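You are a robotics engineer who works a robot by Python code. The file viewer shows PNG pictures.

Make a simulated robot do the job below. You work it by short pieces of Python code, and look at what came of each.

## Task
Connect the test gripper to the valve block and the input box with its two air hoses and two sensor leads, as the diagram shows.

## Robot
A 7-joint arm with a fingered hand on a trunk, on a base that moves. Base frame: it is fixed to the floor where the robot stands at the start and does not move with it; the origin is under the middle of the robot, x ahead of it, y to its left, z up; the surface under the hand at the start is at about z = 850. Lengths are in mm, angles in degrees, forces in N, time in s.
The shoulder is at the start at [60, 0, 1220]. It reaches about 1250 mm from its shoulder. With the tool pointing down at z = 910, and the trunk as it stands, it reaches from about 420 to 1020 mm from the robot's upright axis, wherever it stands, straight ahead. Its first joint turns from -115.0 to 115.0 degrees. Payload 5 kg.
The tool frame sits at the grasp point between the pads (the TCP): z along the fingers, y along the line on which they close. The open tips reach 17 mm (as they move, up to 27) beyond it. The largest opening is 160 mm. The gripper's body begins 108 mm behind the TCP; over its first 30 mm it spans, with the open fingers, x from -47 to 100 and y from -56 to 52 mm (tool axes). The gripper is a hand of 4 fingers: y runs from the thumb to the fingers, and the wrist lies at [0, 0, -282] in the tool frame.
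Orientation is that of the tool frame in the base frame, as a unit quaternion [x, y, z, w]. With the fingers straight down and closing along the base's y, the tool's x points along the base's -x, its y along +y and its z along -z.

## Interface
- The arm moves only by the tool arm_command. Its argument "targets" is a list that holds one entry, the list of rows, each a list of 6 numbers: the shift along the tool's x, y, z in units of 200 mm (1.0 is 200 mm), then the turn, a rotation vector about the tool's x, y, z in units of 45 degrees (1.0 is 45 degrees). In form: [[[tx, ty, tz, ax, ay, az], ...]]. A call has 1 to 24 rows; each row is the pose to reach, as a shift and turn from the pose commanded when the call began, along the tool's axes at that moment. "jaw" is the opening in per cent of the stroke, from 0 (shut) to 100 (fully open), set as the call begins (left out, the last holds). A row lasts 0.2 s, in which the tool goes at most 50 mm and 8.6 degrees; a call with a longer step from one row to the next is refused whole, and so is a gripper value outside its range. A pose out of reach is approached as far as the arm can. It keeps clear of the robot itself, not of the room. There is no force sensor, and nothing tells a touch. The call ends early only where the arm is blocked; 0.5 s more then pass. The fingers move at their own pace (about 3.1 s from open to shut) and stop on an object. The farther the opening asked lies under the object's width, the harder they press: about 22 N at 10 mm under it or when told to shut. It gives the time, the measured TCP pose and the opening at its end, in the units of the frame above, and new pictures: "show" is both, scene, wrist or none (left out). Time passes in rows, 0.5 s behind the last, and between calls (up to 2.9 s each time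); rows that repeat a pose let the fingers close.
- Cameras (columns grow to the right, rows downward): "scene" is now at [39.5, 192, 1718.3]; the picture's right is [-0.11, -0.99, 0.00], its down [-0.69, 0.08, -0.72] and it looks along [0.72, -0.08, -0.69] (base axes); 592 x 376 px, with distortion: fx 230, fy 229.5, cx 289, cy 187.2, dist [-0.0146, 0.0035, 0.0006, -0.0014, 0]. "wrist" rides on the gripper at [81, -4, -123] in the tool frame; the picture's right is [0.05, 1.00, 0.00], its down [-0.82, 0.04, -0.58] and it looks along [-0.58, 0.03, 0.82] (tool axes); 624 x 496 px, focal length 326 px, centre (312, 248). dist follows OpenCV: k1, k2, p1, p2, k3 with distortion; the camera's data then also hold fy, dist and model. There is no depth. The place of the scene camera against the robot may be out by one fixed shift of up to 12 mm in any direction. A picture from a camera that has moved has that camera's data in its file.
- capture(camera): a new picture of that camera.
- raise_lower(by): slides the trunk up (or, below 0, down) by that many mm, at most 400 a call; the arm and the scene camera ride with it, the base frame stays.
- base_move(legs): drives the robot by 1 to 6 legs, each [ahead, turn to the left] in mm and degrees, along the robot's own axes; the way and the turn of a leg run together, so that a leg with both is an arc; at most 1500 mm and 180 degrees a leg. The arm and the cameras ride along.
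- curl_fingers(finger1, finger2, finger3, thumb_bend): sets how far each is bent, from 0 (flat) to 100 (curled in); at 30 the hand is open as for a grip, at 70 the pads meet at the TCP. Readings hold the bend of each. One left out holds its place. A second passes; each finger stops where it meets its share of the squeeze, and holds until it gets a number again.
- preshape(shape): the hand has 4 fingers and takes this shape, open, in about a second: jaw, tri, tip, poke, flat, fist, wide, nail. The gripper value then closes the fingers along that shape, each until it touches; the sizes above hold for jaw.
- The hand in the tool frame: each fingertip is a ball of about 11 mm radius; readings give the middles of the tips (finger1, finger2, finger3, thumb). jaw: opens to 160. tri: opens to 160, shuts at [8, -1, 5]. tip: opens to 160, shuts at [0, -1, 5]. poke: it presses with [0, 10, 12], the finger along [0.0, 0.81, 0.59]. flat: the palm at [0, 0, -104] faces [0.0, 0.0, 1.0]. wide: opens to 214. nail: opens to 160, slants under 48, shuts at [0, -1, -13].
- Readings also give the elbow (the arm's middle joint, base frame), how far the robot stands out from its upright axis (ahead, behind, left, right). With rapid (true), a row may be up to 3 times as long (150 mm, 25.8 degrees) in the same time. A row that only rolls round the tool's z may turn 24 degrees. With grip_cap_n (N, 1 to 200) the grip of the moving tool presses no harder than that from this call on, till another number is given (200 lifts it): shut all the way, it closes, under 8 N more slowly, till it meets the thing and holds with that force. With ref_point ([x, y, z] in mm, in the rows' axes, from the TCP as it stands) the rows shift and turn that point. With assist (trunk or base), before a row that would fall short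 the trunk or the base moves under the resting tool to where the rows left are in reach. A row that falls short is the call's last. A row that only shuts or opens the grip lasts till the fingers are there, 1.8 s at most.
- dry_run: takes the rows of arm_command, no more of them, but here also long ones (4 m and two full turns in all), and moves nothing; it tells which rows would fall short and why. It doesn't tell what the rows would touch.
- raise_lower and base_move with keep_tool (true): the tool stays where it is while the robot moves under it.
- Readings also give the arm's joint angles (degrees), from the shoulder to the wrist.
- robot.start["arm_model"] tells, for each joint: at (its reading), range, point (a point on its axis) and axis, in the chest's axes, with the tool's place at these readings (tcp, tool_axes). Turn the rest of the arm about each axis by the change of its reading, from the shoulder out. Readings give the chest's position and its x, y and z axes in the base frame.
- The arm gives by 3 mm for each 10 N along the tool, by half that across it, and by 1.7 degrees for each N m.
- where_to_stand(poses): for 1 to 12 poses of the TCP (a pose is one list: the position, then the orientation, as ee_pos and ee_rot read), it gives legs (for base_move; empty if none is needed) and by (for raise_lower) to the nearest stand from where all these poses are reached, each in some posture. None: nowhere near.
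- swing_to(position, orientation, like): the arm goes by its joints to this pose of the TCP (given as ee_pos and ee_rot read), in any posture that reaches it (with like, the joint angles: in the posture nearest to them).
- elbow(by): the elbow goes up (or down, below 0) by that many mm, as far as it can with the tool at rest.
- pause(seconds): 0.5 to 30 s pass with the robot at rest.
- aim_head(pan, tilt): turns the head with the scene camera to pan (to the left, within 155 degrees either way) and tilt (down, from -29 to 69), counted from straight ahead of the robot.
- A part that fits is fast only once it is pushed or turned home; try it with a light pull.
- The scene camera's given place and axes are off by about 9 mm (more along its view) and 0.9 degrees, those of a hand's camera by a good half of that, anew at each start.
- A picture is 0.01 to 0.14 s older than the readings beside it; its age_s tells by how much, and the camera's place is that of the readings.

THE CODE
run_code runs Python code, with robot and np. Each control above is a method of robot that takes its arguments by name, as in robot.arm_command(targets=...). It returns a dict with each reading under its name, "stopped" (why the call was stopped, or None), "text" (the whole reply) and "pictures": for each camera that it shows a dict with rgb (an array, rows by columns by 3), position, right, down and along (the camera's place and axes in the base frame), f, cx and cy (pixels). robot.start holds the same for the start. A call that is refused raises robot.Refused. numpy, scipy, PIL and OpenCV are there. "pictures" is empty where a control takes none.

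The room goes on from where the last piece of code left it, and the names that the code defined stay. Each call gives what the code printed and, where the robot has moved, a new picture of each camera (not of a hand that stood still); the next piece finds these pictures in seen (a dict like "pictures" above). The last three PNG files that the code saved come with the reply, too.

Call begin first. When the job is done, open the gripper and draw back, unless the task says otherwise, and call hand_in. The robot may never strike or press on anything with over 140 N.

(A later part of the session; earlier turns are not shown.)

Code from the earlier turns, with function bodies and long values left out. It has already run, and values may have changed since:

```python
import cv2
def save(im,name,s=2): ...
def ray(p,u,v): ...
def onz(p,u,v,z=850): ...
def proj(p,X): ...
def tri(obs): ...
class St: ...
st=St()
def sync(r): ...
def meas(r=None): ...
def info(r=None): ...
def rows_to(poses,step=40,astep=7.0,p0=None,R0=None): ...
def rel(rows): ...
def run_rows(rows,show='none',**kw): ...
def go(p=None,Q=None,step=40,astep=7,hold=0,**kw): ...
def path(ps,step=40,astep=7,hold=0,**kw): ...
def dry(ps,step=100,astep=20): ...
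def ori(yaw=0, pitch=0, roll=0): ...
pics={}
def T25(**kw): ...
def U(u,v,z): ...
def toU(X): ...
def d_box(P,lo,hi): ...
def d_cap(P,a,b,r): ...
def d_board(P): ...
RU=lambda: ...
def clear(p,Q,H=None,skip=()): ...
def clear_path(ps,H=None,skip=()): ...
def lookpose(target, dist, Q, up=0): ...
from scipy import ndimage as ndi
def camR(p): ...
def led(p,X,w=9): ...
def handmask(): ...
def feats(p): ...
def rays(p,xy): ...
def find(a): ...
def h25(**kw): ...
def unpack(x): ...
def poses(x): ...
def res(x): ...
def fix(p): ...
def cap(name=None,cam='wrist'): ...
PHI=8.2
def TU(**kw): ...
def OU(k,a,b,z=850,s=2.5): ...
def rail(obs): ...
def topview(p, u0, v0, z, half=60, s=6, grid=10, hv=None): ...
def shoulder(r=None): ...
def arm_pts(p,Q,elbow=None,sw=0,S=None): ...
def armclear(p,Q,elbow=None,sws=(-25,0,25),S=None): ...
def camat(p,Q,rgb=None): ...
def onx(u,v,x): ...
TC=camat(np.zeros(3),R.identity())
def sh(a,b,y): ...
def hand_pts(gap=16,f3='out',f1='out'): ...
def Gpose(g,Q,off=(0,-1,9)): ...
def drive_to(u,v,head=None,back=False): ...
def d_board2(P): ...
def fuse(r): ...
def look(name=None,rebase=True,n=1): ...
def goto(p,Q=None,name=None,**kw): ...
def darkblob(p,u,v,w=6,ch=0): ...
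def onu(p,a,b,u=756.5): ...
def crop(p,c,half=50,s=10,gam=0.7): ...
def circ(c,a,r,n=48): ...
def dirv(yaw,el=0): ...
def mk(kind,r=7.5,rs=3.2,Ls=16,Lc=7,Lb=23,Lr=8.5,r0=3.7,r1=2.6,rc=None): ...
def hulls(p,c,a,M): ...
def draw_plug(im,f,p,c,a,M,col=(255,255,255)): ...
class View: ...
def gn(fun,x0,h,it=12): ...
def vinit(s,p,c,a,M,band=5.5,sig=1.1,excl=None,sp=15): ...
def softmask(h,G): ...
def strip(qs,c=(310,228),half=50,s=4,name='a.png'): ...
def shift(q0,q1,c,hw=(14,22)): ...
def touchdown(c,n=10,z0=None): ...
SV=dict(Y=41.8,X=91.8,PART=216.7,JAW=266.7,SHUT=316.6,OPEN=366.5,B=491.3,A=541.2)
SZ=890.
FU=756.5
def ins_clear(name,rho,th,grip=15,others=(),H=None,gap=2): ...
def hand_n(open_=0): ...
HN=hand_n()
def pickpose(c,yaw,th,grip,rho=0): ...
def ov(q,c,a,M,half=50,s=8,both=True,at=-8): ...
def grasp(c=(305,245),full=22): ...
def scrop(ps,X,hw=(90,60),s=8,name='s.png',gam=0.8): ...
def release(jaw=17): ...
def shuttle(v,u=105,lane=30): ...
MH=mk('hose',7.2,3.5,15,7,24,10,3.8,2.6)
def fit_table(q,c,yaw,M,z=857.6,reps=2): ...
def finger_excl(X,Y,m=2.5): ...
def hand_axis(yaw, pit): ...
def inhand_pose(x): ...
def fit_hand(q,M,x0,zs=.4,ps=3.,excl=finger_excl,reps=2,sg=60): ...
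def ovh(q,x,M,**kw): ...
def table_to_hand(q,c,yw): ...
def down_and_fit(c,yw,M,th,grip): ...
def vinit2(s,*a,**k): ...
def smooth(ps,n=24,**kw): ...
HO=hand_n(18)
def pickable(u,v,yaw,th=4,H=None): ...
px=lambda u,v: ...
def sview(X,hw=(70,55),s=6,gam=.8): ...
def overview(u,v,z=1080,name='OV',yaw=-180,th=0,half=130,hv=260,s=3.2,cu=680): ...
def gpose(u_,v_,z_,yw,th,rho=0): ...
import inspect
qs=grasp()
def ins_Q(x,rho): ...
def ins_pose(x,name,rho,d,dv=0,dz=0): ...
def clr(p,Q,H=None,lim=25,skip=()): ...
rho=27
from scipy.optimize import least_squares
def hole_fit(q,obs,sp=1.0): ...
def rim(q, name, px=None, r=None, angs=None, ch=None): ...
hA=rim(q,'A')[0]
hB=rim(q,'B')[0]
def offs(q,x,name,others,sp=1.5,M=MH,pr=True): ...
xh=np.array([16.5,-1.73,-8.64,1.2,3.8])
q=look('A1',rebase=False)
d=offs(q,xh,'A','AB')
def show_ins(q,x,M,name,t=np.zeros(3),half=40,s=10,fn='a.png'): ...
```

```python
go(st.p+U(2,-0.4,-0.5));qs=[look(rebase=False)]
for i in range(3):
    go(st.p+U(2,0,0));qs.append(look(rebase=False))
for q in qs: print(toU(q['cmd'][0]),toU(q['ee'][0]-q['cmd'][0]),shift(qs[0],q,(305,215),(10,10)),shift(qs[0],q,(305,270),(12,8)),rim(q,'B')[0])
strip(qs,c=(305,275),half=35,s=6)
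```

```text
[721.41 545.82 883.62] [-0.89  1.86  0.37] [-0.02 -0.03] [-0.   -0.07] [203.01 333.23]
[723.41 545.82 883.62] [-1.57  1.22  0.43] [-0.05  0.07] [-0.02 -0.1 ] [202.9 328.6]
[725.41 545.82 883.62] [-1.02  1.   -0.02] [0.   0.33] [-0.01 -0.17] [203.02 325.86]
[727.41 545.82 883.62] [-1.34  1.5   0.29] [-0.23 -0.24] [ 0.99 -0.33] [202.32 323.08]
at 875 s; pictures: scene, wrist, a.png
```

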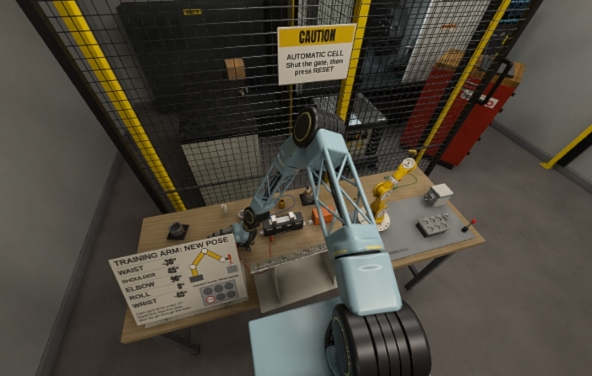

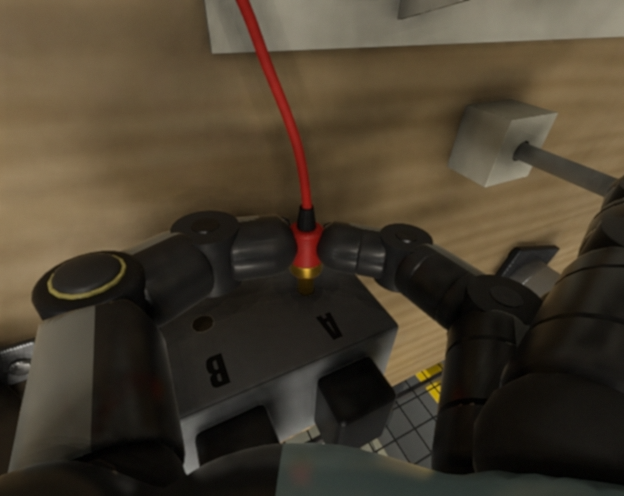

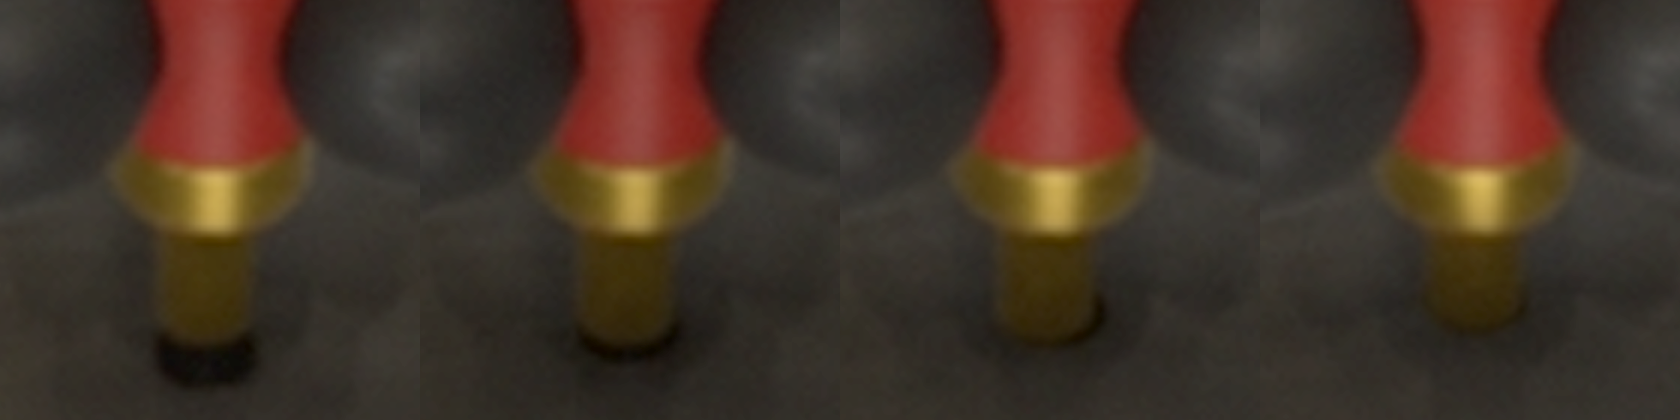

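```python
q00=qs[0]
go(st.p+st.R.apply([0,0.4,0]))
qs=[]
for i in range(4):
    go(st.p+U(2,0,0));q=look(rebase=False);qs.append(q)
    s1=shift(q00,q,(305,215),(10,10));s2=shift(q00,q,(305,268),(12,7))
    print(toU(q['cmd'][0]),toU(q['ee'][0]-q['cmd'][0]),s1,s2,rim(q,'B')[0],q['tips'][[1,3]].ravel())
    if abs(s1[1])>2.5 or abs(s2[1])>2.5: break
strip(qs,c=(305,262),half=45,s=5)
```

```text
[729.42 546.18 883.8 ] [-0.83  1.86  0.69] [ 0.12 -0.67] [ 0.18 -0.33] [199.57 321.87] [ -0.1  13.  -12.1   0.4 -16.7 -14. ]
[731.42 546.18 883.8 ] [-2.59  1.    0.46] [-0.06 -0.67] [ 0.58 -1.11] [199.92 319.7 ] [ -0.1  13.  -12.1   0.4 -16.7 -14. ]
[733.42 546.18 883.8 ] [-3.12  1.51  0.47] [ 0.12 -0.57] [ 0.64 -4.  ] [198.65 316.86] [ -0.1  13.  -12.1   0.4 -16.7 -14. ]
at 878 s; pictures: scene, wrist, a.png
```

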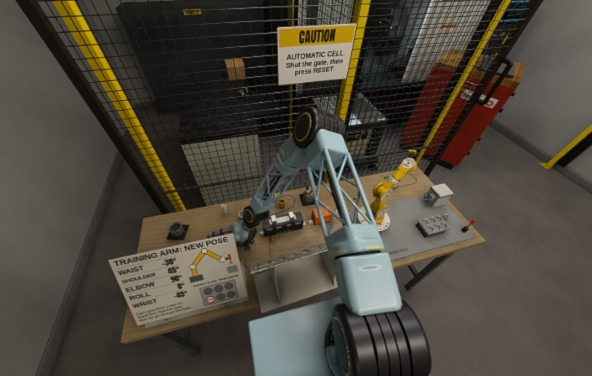

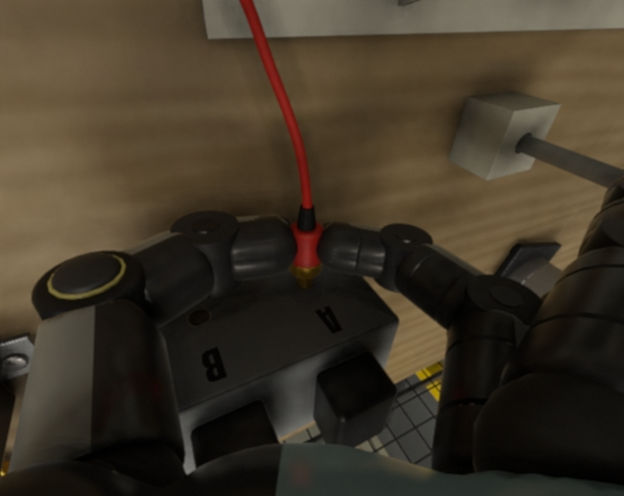

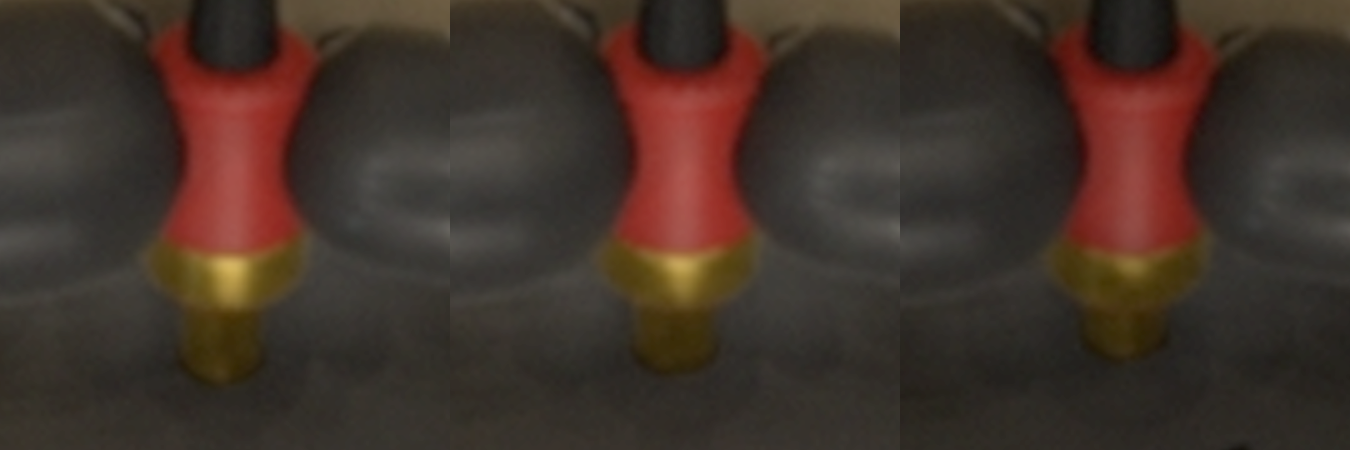

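```python
qs=[]
for i in range(4):
    go(st.p+U(2,0,0));q=look(rebase=False);qs.append(q)
    s1=shift(q00,q,(305,215),(10,10))
    print(toU(q['cmd'][0]),toU(q['ee'][0]-q['cmd'][0]),s1,rim(q,'B')[0],q['tips'][[1,3]].ravel(),np.degrees((st.R.inv()*q['ee'][1]).as_rotvec()))
    if abs(s1[1])>3.5: break
strip(qs,c=(305,262),half=45,s=5)
```

```text
[735.42 546.18 883.8 ] [-2.49  1.26  0.07] [-0.   -0.85] [198.24 313.11] [ -0.1  13.  -12.1   0.4 -16.7 -14. ] [ 0.11  0.16 -0.24]
[737.42 546.18 883.8 ] [-4.32  2.05  0.32] [ 0.09 -1.04] [197.28 311.88] [ -0.1  13.  -12.1   0.4 -16.7 -14. ] [ 0.07  0.16 -0.17]
[739.42 546.18 883.8 ] [-4.82  0.73  1.27] [ 0.11 -1.37] [197.4  310.46] [ -0.1  13.  -12.1   0.4 -16.7 -14. ] [ 0.09  0.27 -0.26]
[741.42 546.18 883.8 ] [-6.76  1.64  1.14] [ 0.1  -1.62] [197.4  309.69] [ -0.1  13.  -12.1   0.4 -16.7 -14. ] [ 0.07  0.28 -0.31]
at 882 s; pictures: scene, wrist, a.png
```

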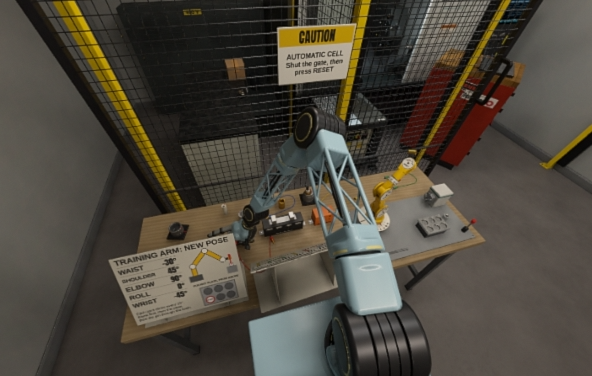

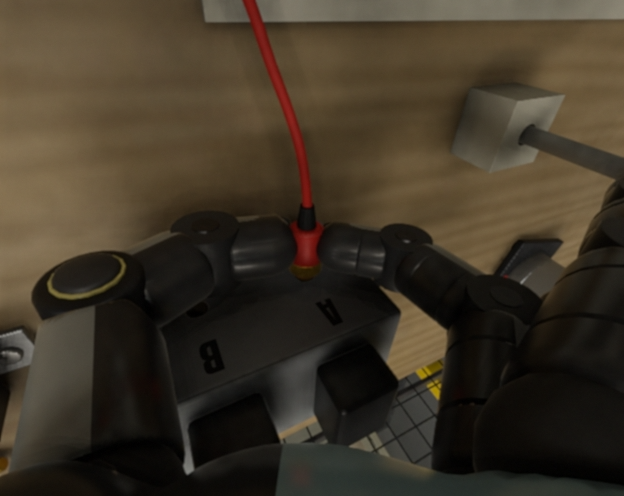

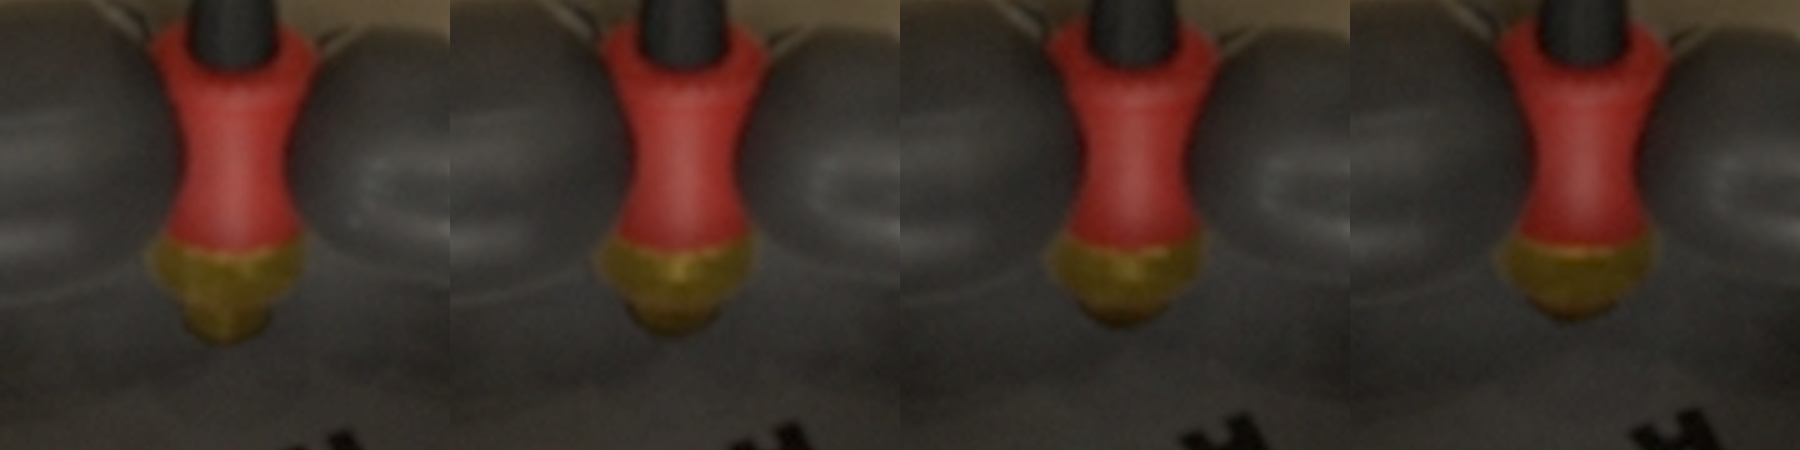

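```python
def face_track(q0,q1,feats,hw=(9,11)):
    # true translation of the hand between two pictures from features on the face (pixel guesses in q0), orientation as commanded
    out=[]
    for px in feats:
        P=onu(q0,*px);g=proj(q1,U(*P))[0]
        A=cv2.getRectSubPix(q0['rgb'].astype(np.float32).mean(2),(2*hw[0]+1,2*hw[1]+1),tuple(map(float,px)))
        B=cv2.getRectSubPix(q1['rgb'].astype(np.float32).mean(2),(2*hw[0]+13,2*hw[1]+13),tuple(map(float,g)))
        m=cv2.matchTemplate(cv2.resize(B,None,fx=5,fy=5,interpolation=cv2.INTER_CUBIC),cv2.resize(A,None,fx=5,fy=5,interpolation=cv2.INTER_CUBIC),cv2.TM_CCOEFF_NORMED)
        j,i=np.unravel_index(m.argmax(),m.shape);out.append((g+np.array([i,j])/5-6,round(float(m.max()),2)))
    return out
q0=pics['A1']
for q in [q00]+qs: print(round(toU(q['cmd'][0])[0],1),round(toU(q['ee'][0])[0],1),face_track(q0,q,[(323,335),(217,380)],(11,15)))
im=np.hstack([crop(q,(290,290),110,4,gam=.5)[0] for q in (qs[0],qs[-1])]);save(im,'a.png',1)
```

```text
721.4 720.5 [(array([324.97, 334.64]), 0.99), (array([217.75, 380.35]), 0.99)]
735.4 732.9 [(array([327.11, 315.22]), 0.98), (array([213.36, 360.46]), 0.96)]
737.4 733.1 [(array([326.59, 313.73]), 0.98), (array([212.02, 359.21]), 0.95)]
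739.4 734.6 [(array([326.72, 311.94]), 0.98), (array([211.69, 357.22]), 0.94)]
741.4 734.7 [(array([327.  , 310.94]), 0.97), (array([211.26, 356.07]), 0.94)]
at 882 s; pictures: a.png
```

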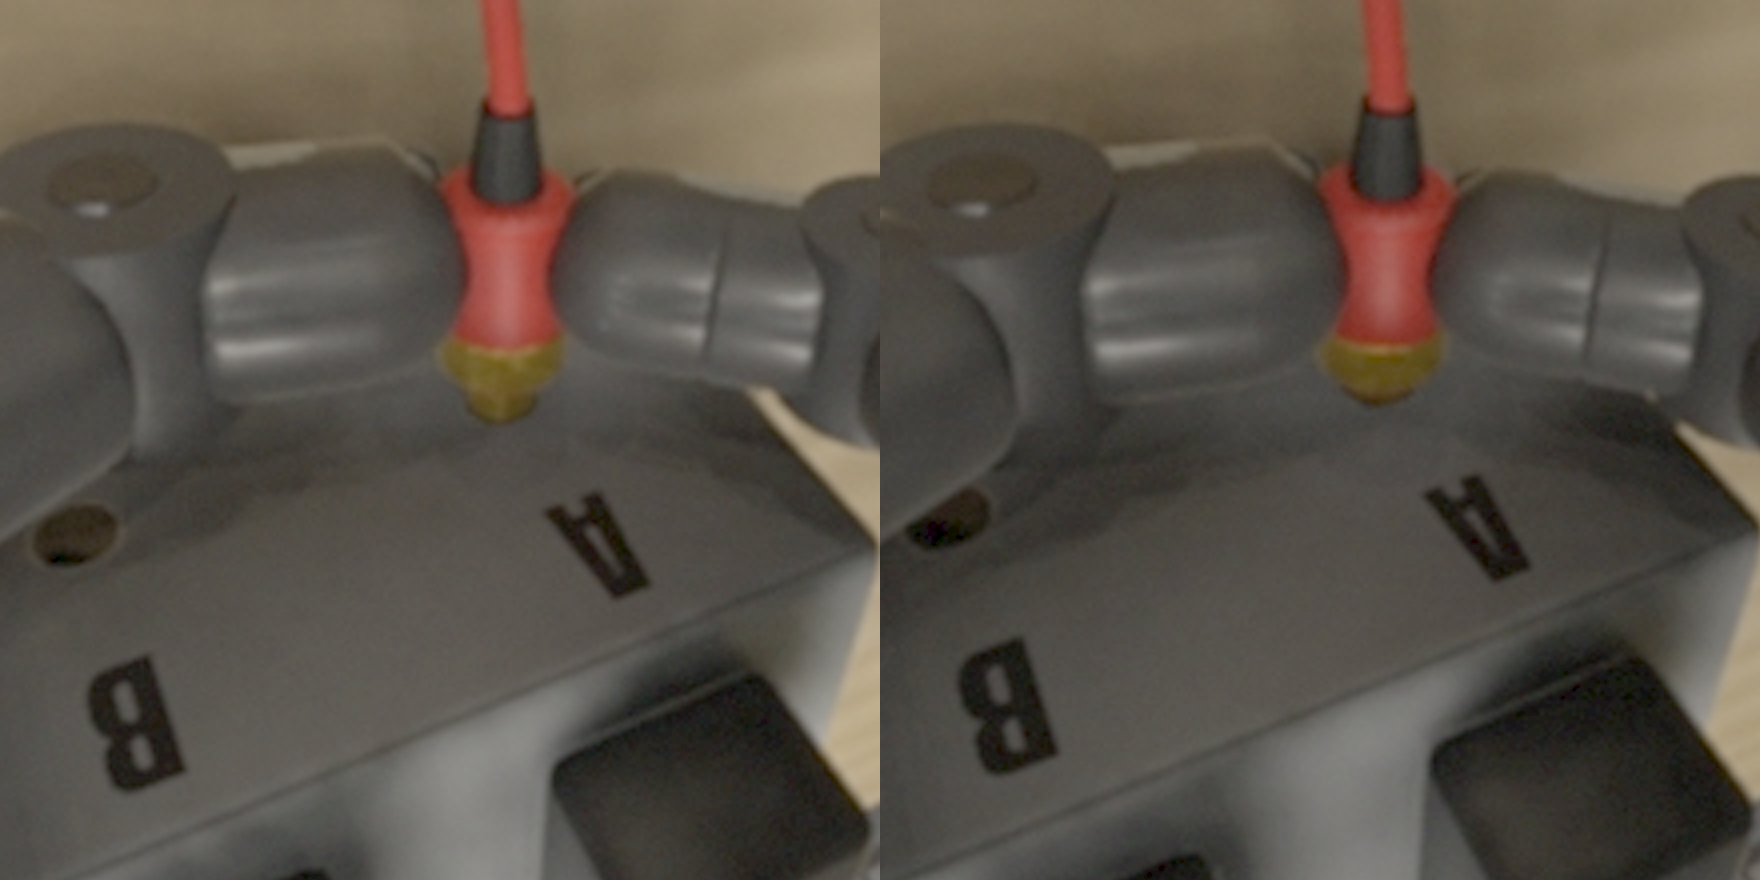

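```python
qs=[]
for i in range(3):
    go(st.p+U(1.5,0,0));q=look(rebase=False);qs.append(q)
    s1=shift(q00,q,(305,215),(10,10))
    print(toU(q['cmd'][0]),toU(q['ee'][0]-q['cmd'][0]),s1,face_track(q0,q,[(323,335)],(11,15)),q['tips'][[1,3]].ravel(),np.degrees((st.R.inv()*q['ee'][1]).as_rotvec()))
    if abs(s1[1])>4: break
strip(qs,c=(305,262),half=45,s=6)
```

```text
[742.92 546.18 883.8 ] [-4.4   0.55  1.26] [ 0.17 -1.33] [(array([327.12, 306.14]), 0.96)] [ -0.1  13.  -12.1   0.4 -16.7 -14. ] [ 0.1   0.14 -0.13]
[744.42 546.18 883.8 ] [-5.38  1.22  0.86] [ 0.18 -1.34] [(array([327.34, 304.25]), 0.95)] [ -0.1  13.  -12.1   0.4 -16.7 -14. ] [ 0.03  0.2  -0.15]
[745.92 546.18 883.8 ] [-6.7   1.2   0.89] [ 0.26 -1.61] [(array([327.36, 303.88]), 0.96)] [ -0.1  13.  -12.1   0.4 -16.7 -14. ] [ 0.04  0.22 -0.15]
at 885 s; pictures: scene, wrist, a.png
```

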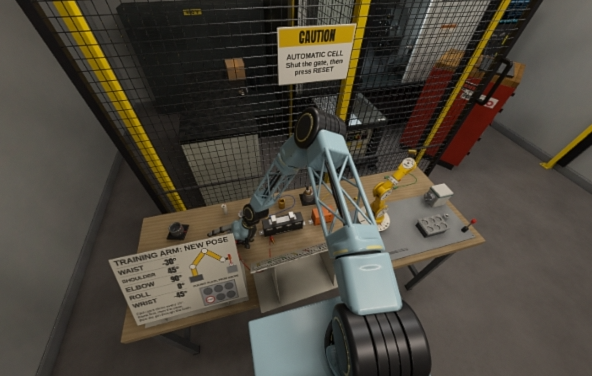

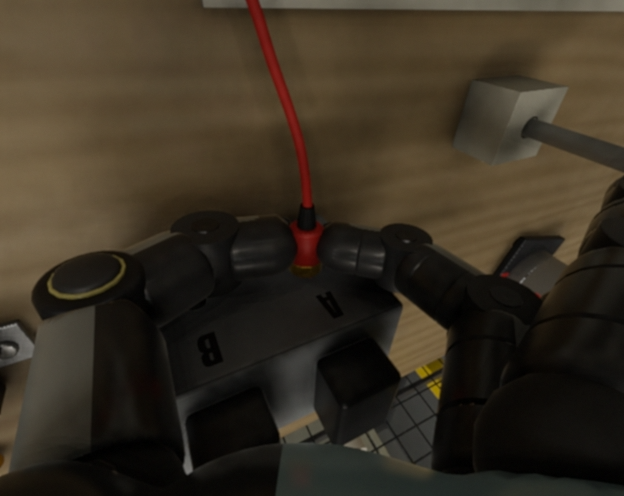

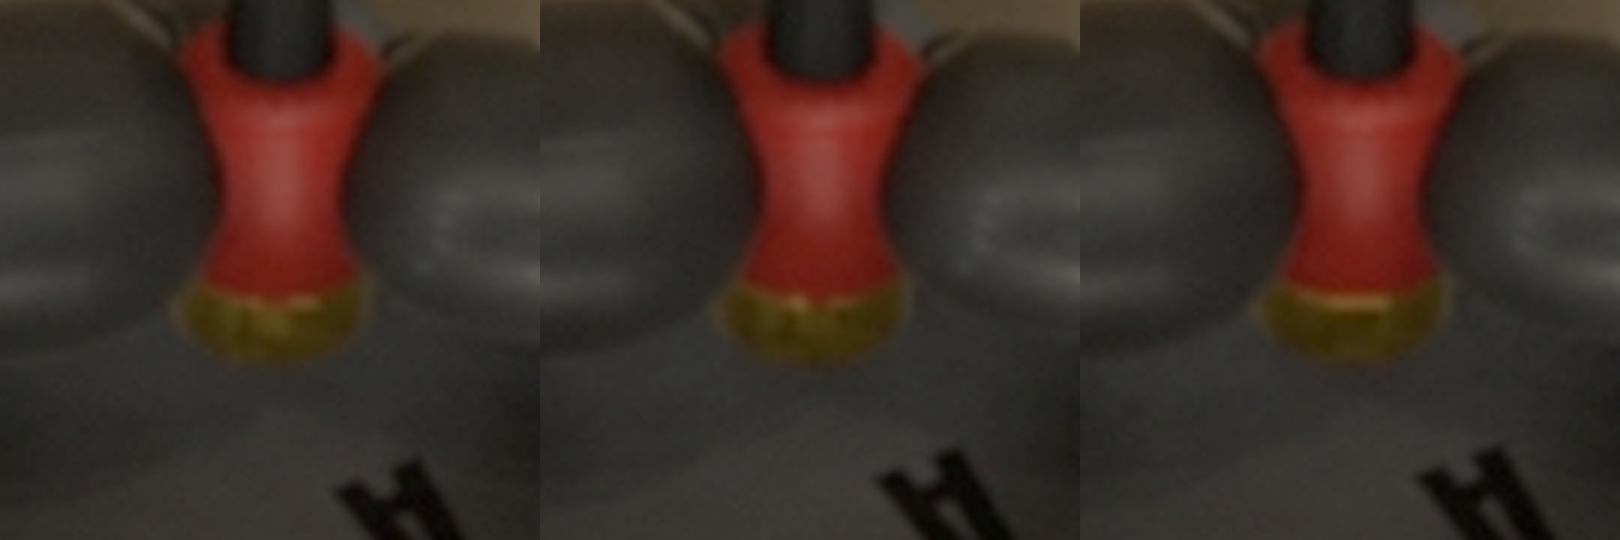

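```python
def rep(q):
    s1=shift(q00,q,(305,215),(10,10))
    print(toU(q['cmd'][0]),toU(q['ee'][0]-q['cmd'][0]),s1,face_track(q0,q,[(323,335)],(11,15)))
go(st.p+U(1,0,0));q=look(rebase=False);rep(q)
for du in(-3,-3,-1.5,-1,-1):
    go(st.p+U(du,0,0));q=look(rebase=False);rep(q)
strip([q],c=(305,262),half=60,s=6)
```

```text
[746.92 546.18 883.8 ] [-7.48  1.07  0.93] [ 0.1  -1.67] [(array([327.8 , 303.57]), 0.95)]
[743.92 546.18 883.8 ] [-4.81  1.11  0.95] [-0.05 -1.3 ] [(array([327.58, 303.72]), 0.95)]
[740.92 546.18 883.8 ] [-2.05  1.    1.06] [ 0.   -0.89] [(array([327.43, 303.85]), 0.95)]
[739.42 546.18 883.8 ] [-0.58  0.13  0.38] [ 0.14 -0.28] [(array([327.98, 304.56]), 0.96)]
[738.42 546.18 883.8 ] [0.67 0.26 0.48] [ 0.26 -0.31] [(array([328.2 , 304.29]), 0.96)]
[737.42 546.18 883.8 ] [1.48 0.24 0.49] [ 0.23 -0.23] [(array([328.21, 304.37]), 0.96)]
at 891 s; pictures: scene, wrist, a.png
```

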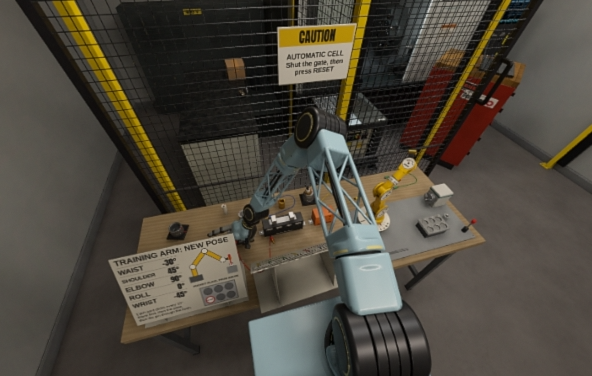

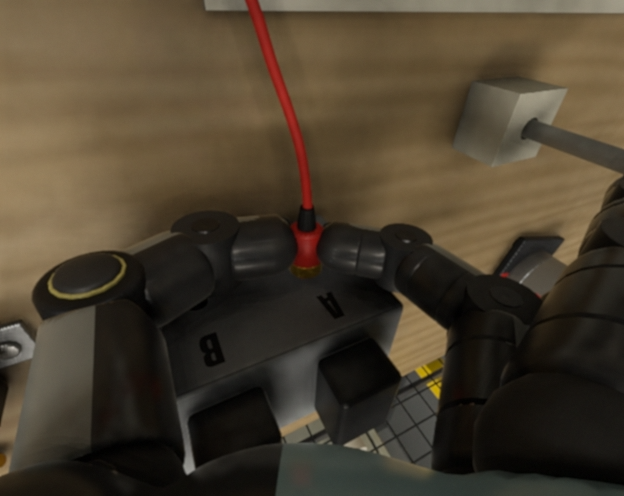

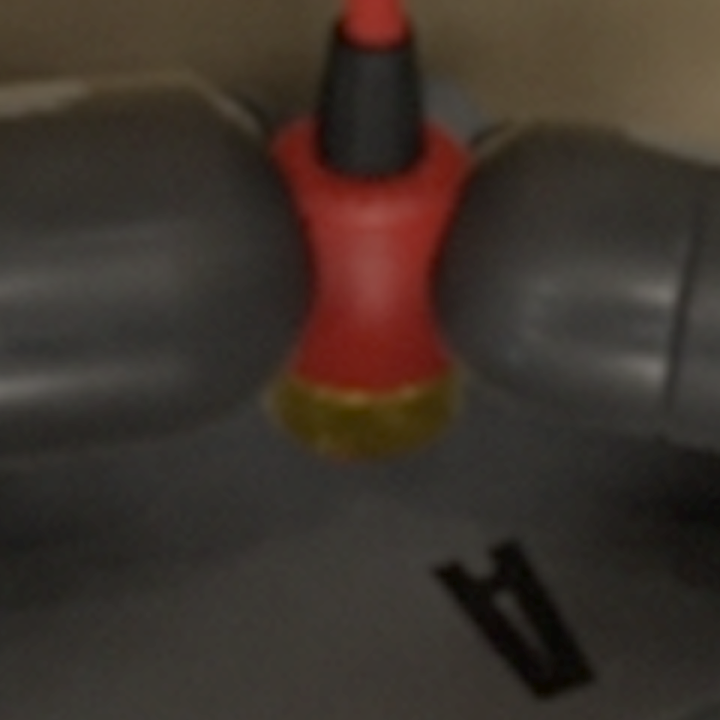

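```python
go(st.p+U(2.8,0,0))
r=release(20);print(r['fingertips'],r['width'])
q=look(rebase=False)
p1=st.p+U(-3,0,0);p2=p1+st.R.apply([0,0,-35]);p3=p2+U(0,0,40)
print(clear_path([(p1,st.R),(p2,st.R),(p3,st.R)],HO))
path([(p1,st.R),(p2,st.R),(p3,st.R)],step=10)
q2=look('afterA')
save(np.hstack([q['rgb'],q2['rgb']]),'a.png',1.4)
```

```text
[[30.1, 125.4, -15.3], [-1.0, 27.8, -12.4], [-30.5, 124.2, -15.5], [-0.5, -28.5, -14.7]] 31.2
(7.8, 'valve')
at 897 s; pictures: scene, wrist, a.png
```

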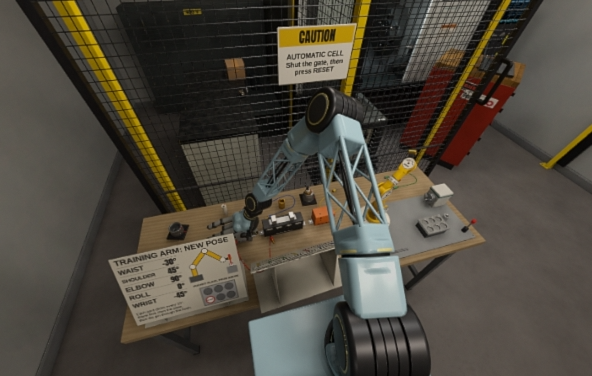

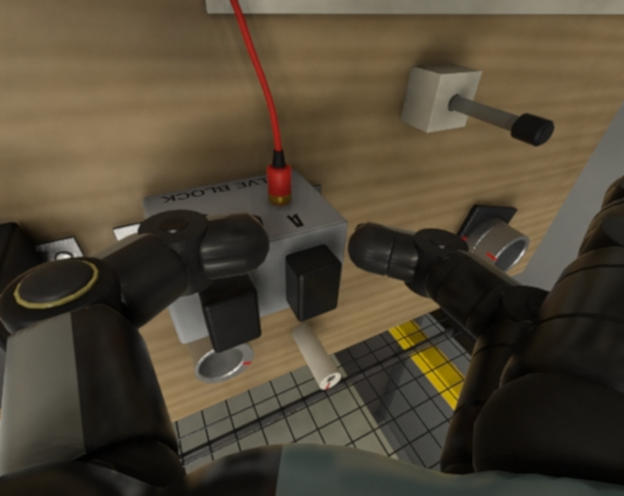

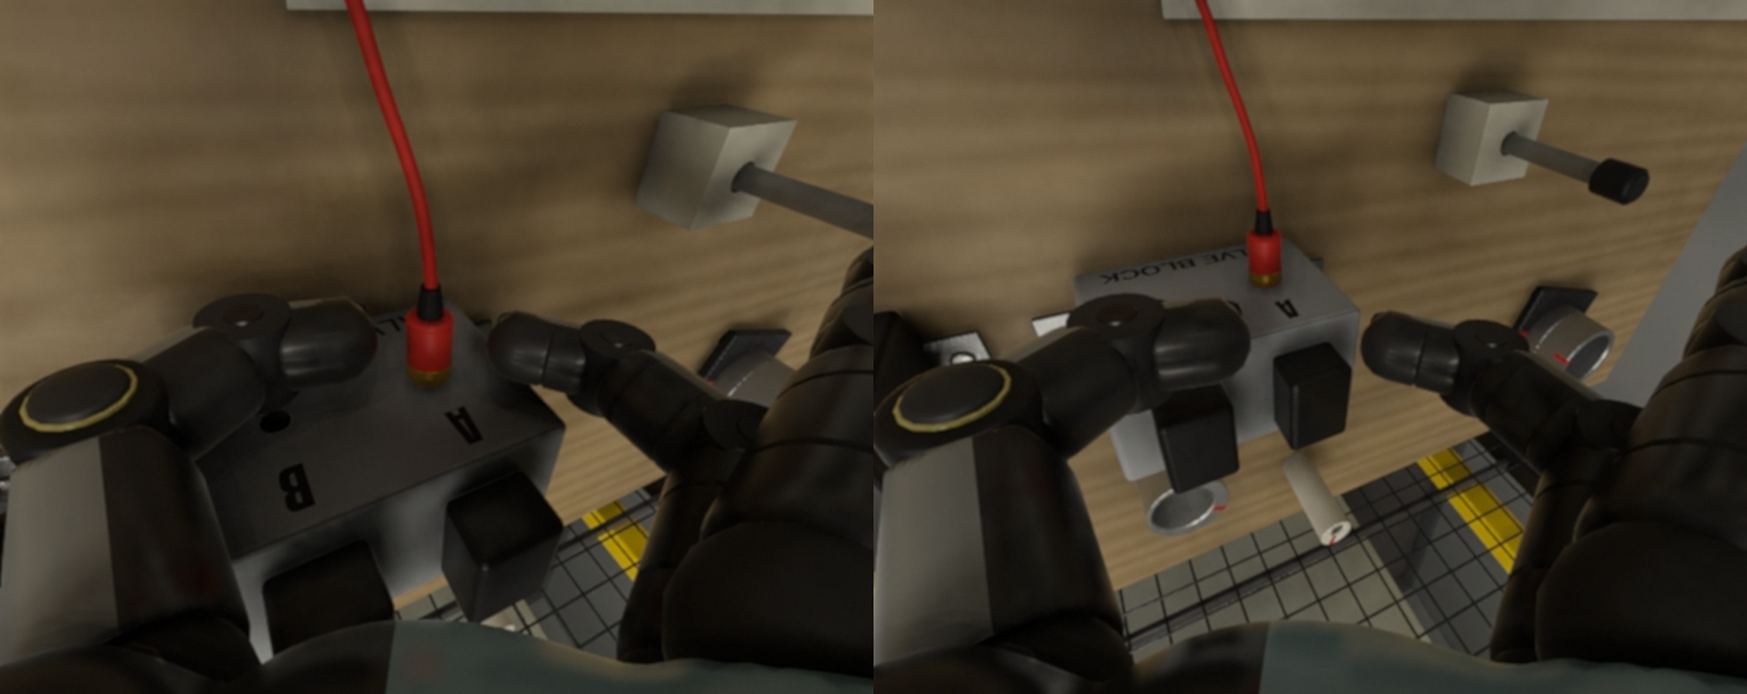

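```python
go(U(770,470,1080),ori(PHI))
q=overview(800,400,z=1080,half=130,hv=260,s=3.2,cu=660);info()
```

```text
t 905.6 pos [734.5, 509.6, 1080.8] rot [0.997, 0.074, -0.001, -0.003] w 212.5 stopped None 
  J [-32.3, 48.8, -26.4, 105.3, 36.7, 34.7, 72.3] elbow [442.9, 524.6, 1719.7] base [66.9, 272.0, 7.8] chest z 1422.2
at 906 s; pictures: scene, wrist, ov.png
```

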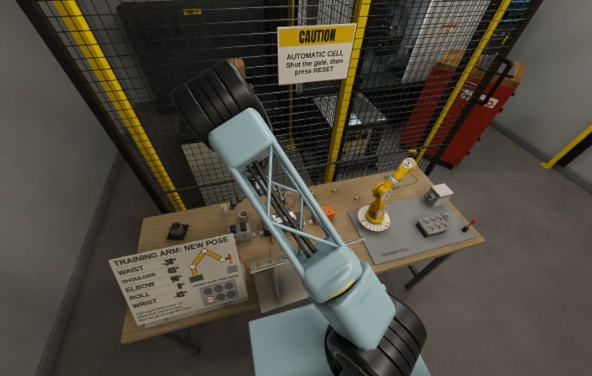

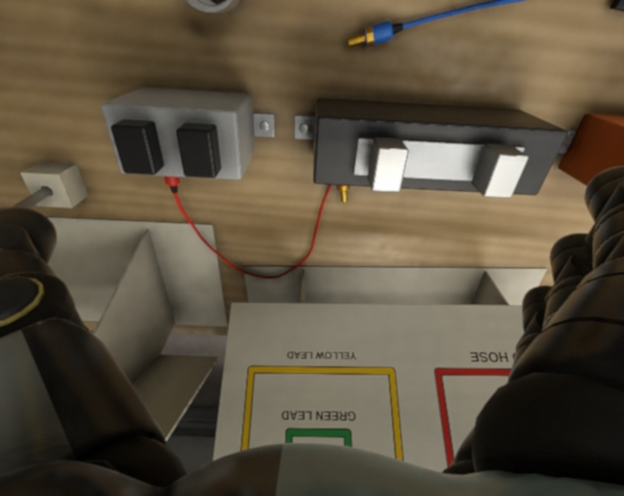

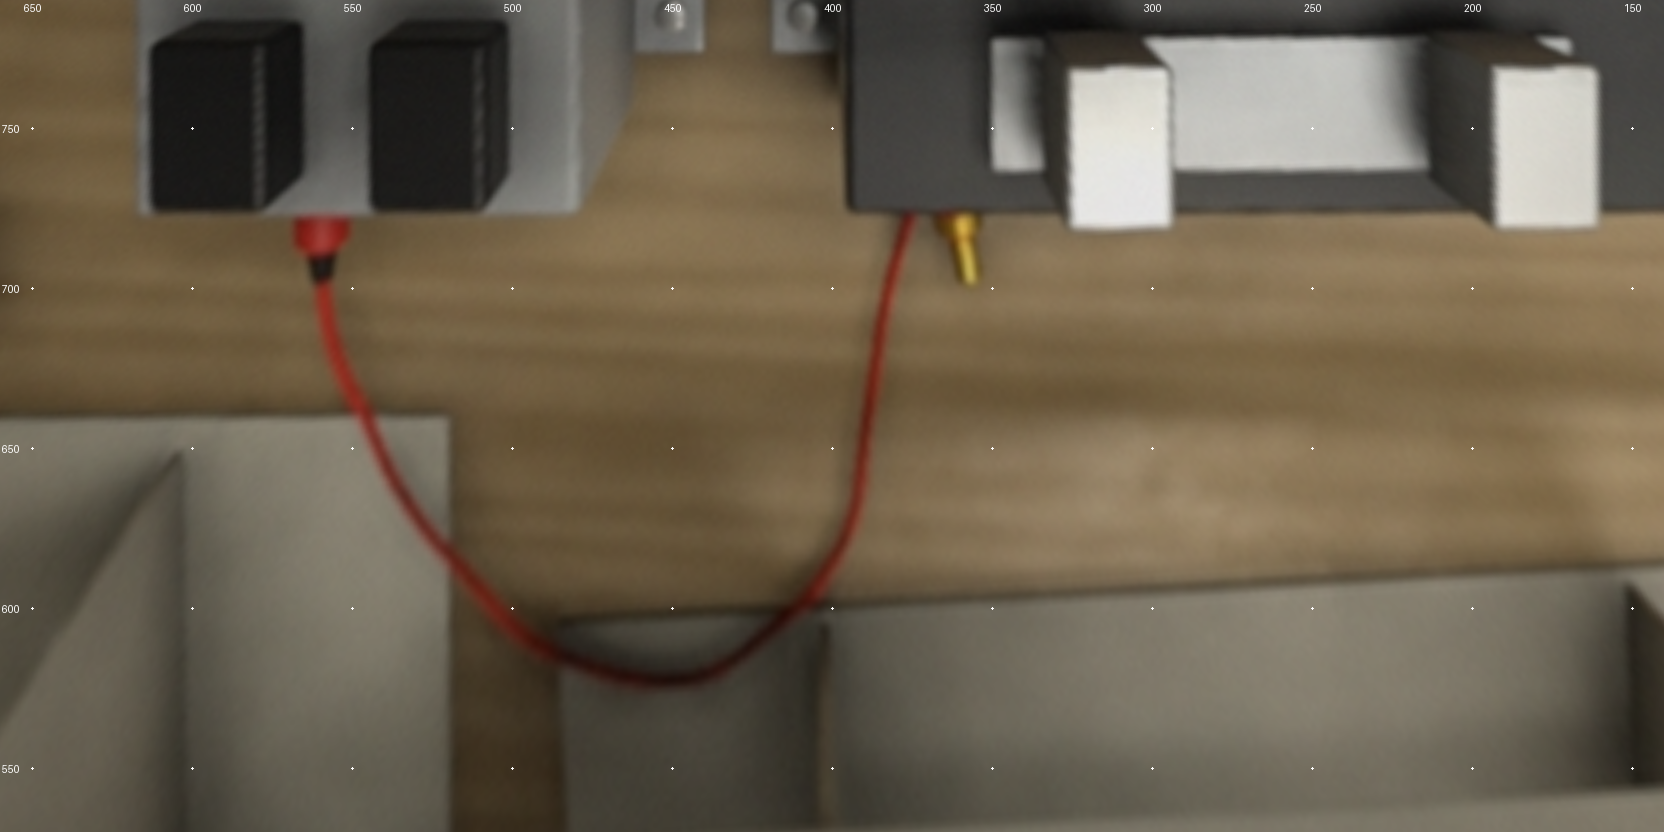

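```python
go(U(780,360,1080),ori(PHI-90));go(U(740,320,1060),ori(PHI))
robot.preshape(shape='nail')
r=robot.curl_fingers(finger1=0,finger2=0,finger3=48,thumb_bend=0);r=robot.pause(seconds=2);print(r['fingertips'],r['bend'])
go(U(700,320,930),ori(PHI));q=look('pk');info();print(armclear(*meas(),np.array(st.r['elbow'])))
save(topview(q,700,370,856,60,7,grid=10,hv=90),'ov.png',1)
```

```text
[[29.8, 125.9, -15.6], [-0.2, 106.0, 1.0], [-30.1, 93.8, 5.8], [-0.5, -113.1, -9.1]] [0.0, 16.0, 27.0, 1.0]
t 918.0 pos [651.1, 415.6, 929.7] rot [-0.071, 0.997, -0.002, 0.002] w 225.5 stopped None 
  J [-2.1, 56.4, 4.7, 116.6, -30.8, 8.1, -54.9] elbow [559.8, 366.0, 1663.9] base [66.9, 272.0, 7.8] chest z 1422.2
[(163, 'board2')]
at 918 s; pictures: scene, wrist, ov.png
```

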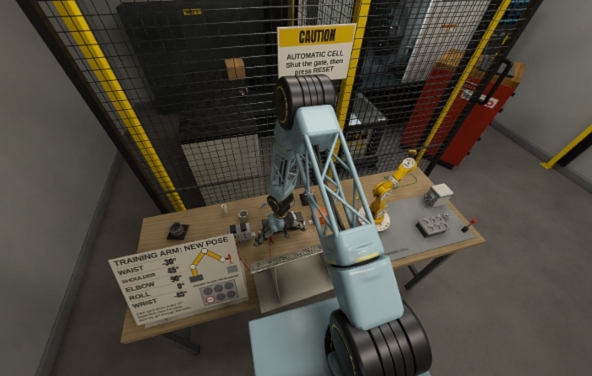

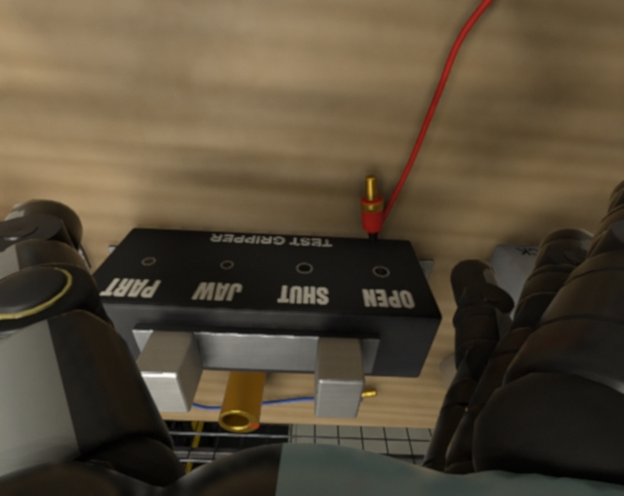

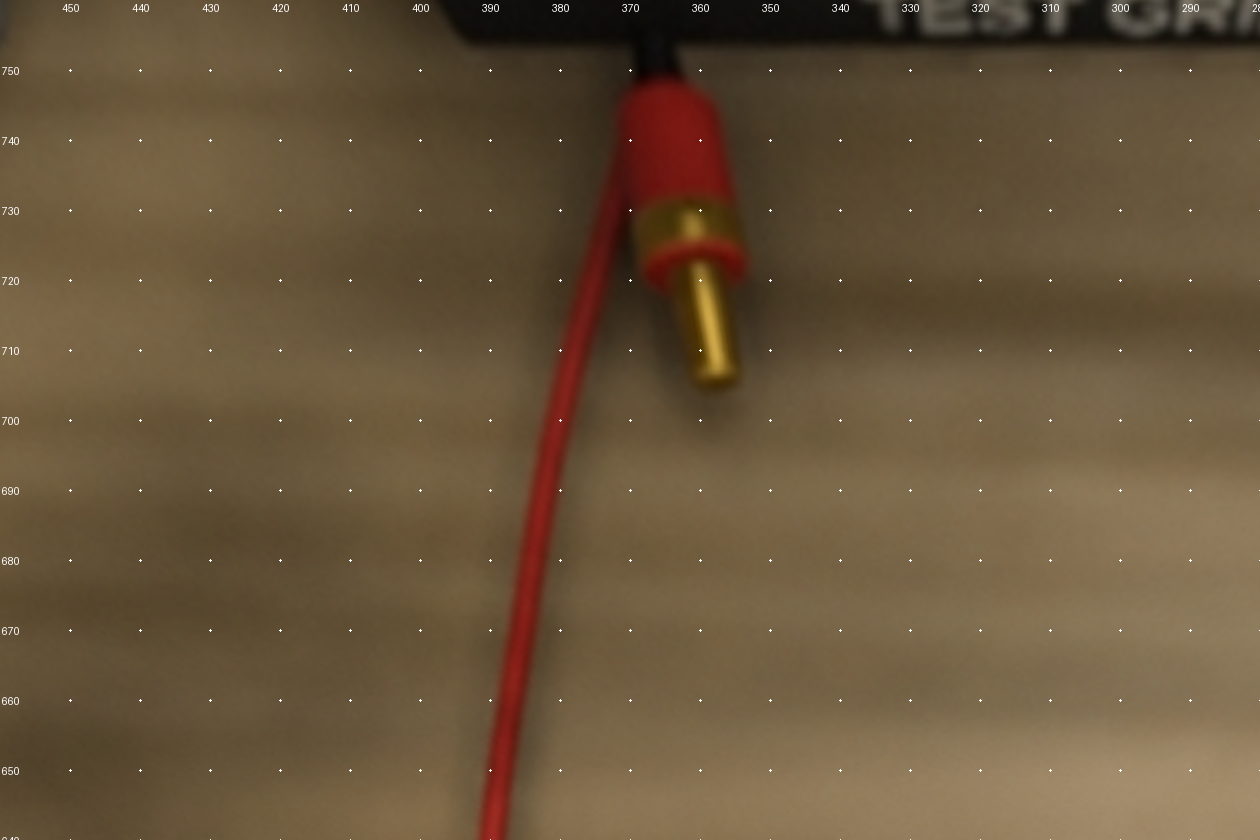

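```python
r=robot.curl_fingers(finger2=0);print(r['fingertips'],r['bend'])
r=robot.curl_fingers(finger3=48);print(r['fingertips'],r['bend'])
r=robot.pause(seconds=2);print(r['fingertips'],r['bend'])
q=look('pk')
```

```text
[[29.8, 125.9, -15.6], [0.4, 111.7, -3.8], [-30.7, 88.8, 7.6], [-0.5, -113.1, -9.1]] [0.0, 12.0, 31.0, 1.0]
[[29.8, 125.9, -15.6], [-0.4, 120.4, -10.9], [-30.5, 83.1, 8.8], [-0.5, -113.1, -9.1]] [0.0, 5.0, 34.0, 1.0]
[[29.8, 125.9, -15.6], [-0.3, 112.1, -4.1], [-30.1, 72.5, 8.6], [-0.5, -113.1, -9.1]] [0.0, 11.0, 39.0, 1.0]
at 923 s; pictures: scene, wrist
```

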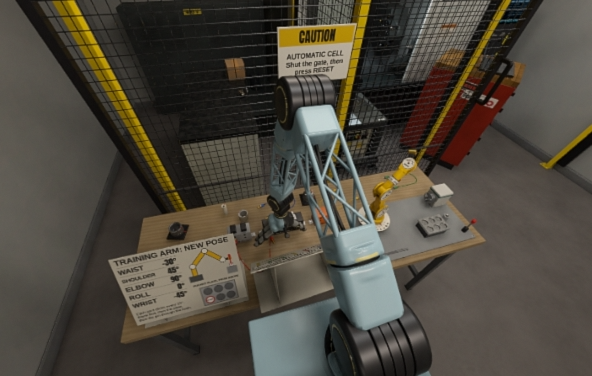

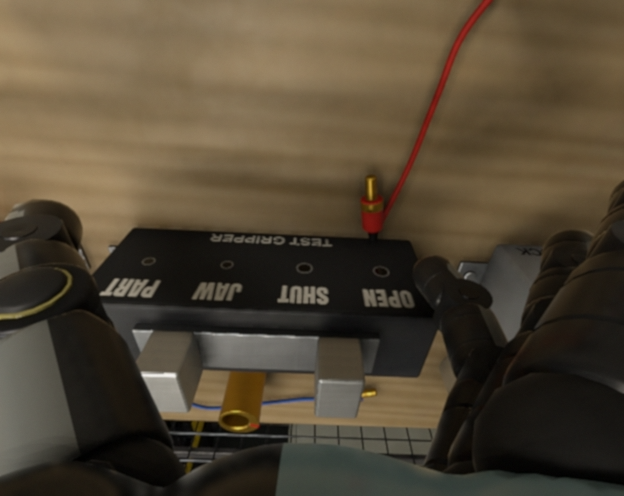

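```python
go(grip_cap_n=200)
r=robot.curl_fingers(finger1=0,finger2=0,finger3=50,thumb_bend=0);print(r['fingertips'],r['bend'])
r=robot.pause(seconds=2);print(r['fingertips'],r['bend'])
r=robot.pause(seconds=2);print(r['fingertips'],r['bend'])
q=look('pk')
```

```text
[[29.8, 125.9, -15.6], [0.2, 125.1, -15.4], [-30.3, 51.4, 6.7], [-0.5, -113.1, -9.1]] [0.0, 0.0, 50.0, 1.0]
[[29.8, 125.9, -15.6], [-0.4, 127.1, -17.3], [-30.3, 51.4, 6.7], [-0.5, -113.1, -9.1]] [0.0, 0.0, 50.0, 1.0]
[[29.8, 125.9, -15.6], [-0.4, 127.1, -17.3], [-30.3, 51.4, 6.7], [-0.5, -113.1, -9.1]] [0.0, 0.0, 50.0, 1.0]
at 930 s; pictures: scene, wrist
```

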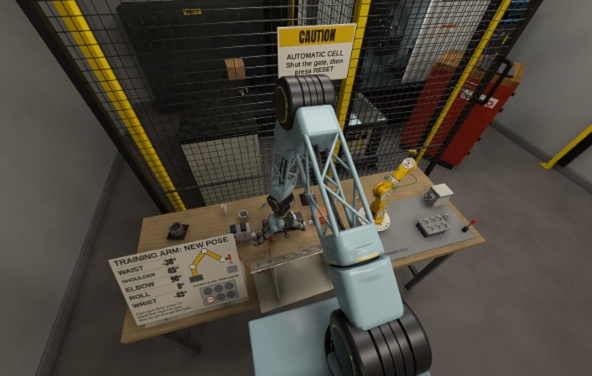

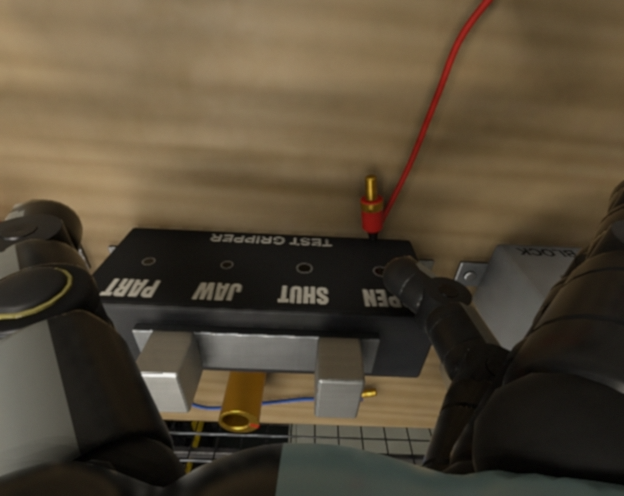

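```python
F3=np.array([-30.3,51.4,6.7])
def hand_poke():
    P=[]
    def seg(a,b,r0,r1,n=6):
        for t in np.linspace(0,1,n): P.append(list(np.array(a)+(np.array(b)-np.array(a))*t)+[r0+(r1-r0)*t])
    seg(F3,[-30,70,-10],11,11.5,4);seg([-30,70,-10],[-30,76,-50],11.5,12.5);seg([-30,76,-50],[-30,33,-108],12.5,13.5)
    for x in(30,0): seg([x,126,-16],[x,33,-108],11,13.5,24)
    seg([0,-113,-9],[0,-40,-112],13,16,20)
    return np.vstack([np.array(P,float),HN[-39:]])
HP=hand_poke();print(HN[-40:-36])
def fpose(u,v,z,th=0,yw=0,rho=0):
    Q=ori(PHI+yw,th,rho);return U(u,v,z)-Q.apply(F3),Q
for a in[(688,372,862,-12),(708,362,862,-8),(725,330,862,-4),(738,372,863,0),(700,350,863,-12),(670,330,863,-20),(655,320,863,-25)]:
    print(a,clr(*fpose(*a),HP,lim=30))
go(*fpose(688,372,885,-12),step=20);q=look()
go(*fpose(688,372,864,-12),step=6);q=look('pk',rebase=False);print(toU(q['ee'][0]+q['ee'][1].apply(F3)),q['tips'][2])
```

```text
[[ -30.     45.07  -95.93   13.17]
 [ -30.     41.04  -99.96   13.28]
 [ -30.     37.02 -103.98   13.39]
 [ -30.     33.   -108.     13.5 ]]
(688, 372, 862, -12) {'board': 27.3, 'table': 1.0}
(708, 362, 862, -8) {'grip': 26.6, 'table': 1.0}
(725, 330, 862, -4) {'grip': 14.4, 'table': 1.0}
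(738, 372, 863, 0) {'grip': 6.3, 'table': 2.0}
(700, 350, 863, -12) {'grip': 29.2, 'table': 2.0}
(670, 330, 863, -20) {'board': 13.9, 'table': 2.0}
(655, 320, 863, -25) {'board': 3.0, 'table': 2.0}
[687.96 371.9  862.73] [-30.4  50.    5.8]
at 933 s; pictures: scene, wrist
```

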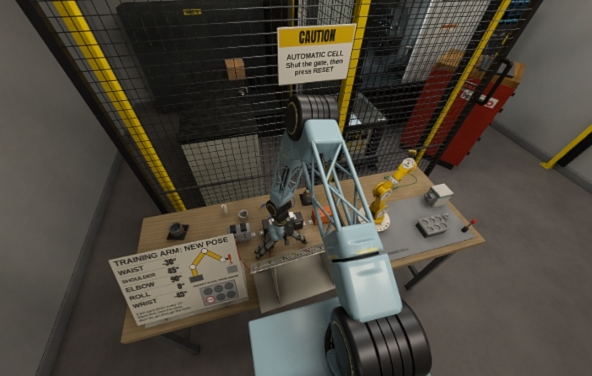

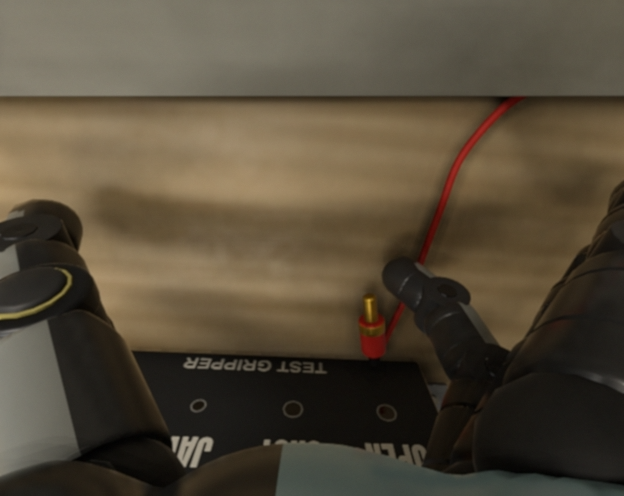

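```python
qs=[]
for a in[(706,370,863.5,-8),(709,358,863.5,-8),(715,345,863.5,-6),(724,335,863.5,-4)]:
    go(*fpose(*a),step=4);q=look(rebase=False);qs.append(q);print(toU(q['ee'][0]+q['ee'][1].apply(q['tips'][2])))
strip(qs,c=(400,290),half=75,s=3)
```

```text
[704.46 369.53 865.51]
[708.15 357.78 864.57]
[714.56 344.9  864.61]
[723.72 334.77 864.9 ]
at 940 s; pictures: scene, wrist, a.png
```

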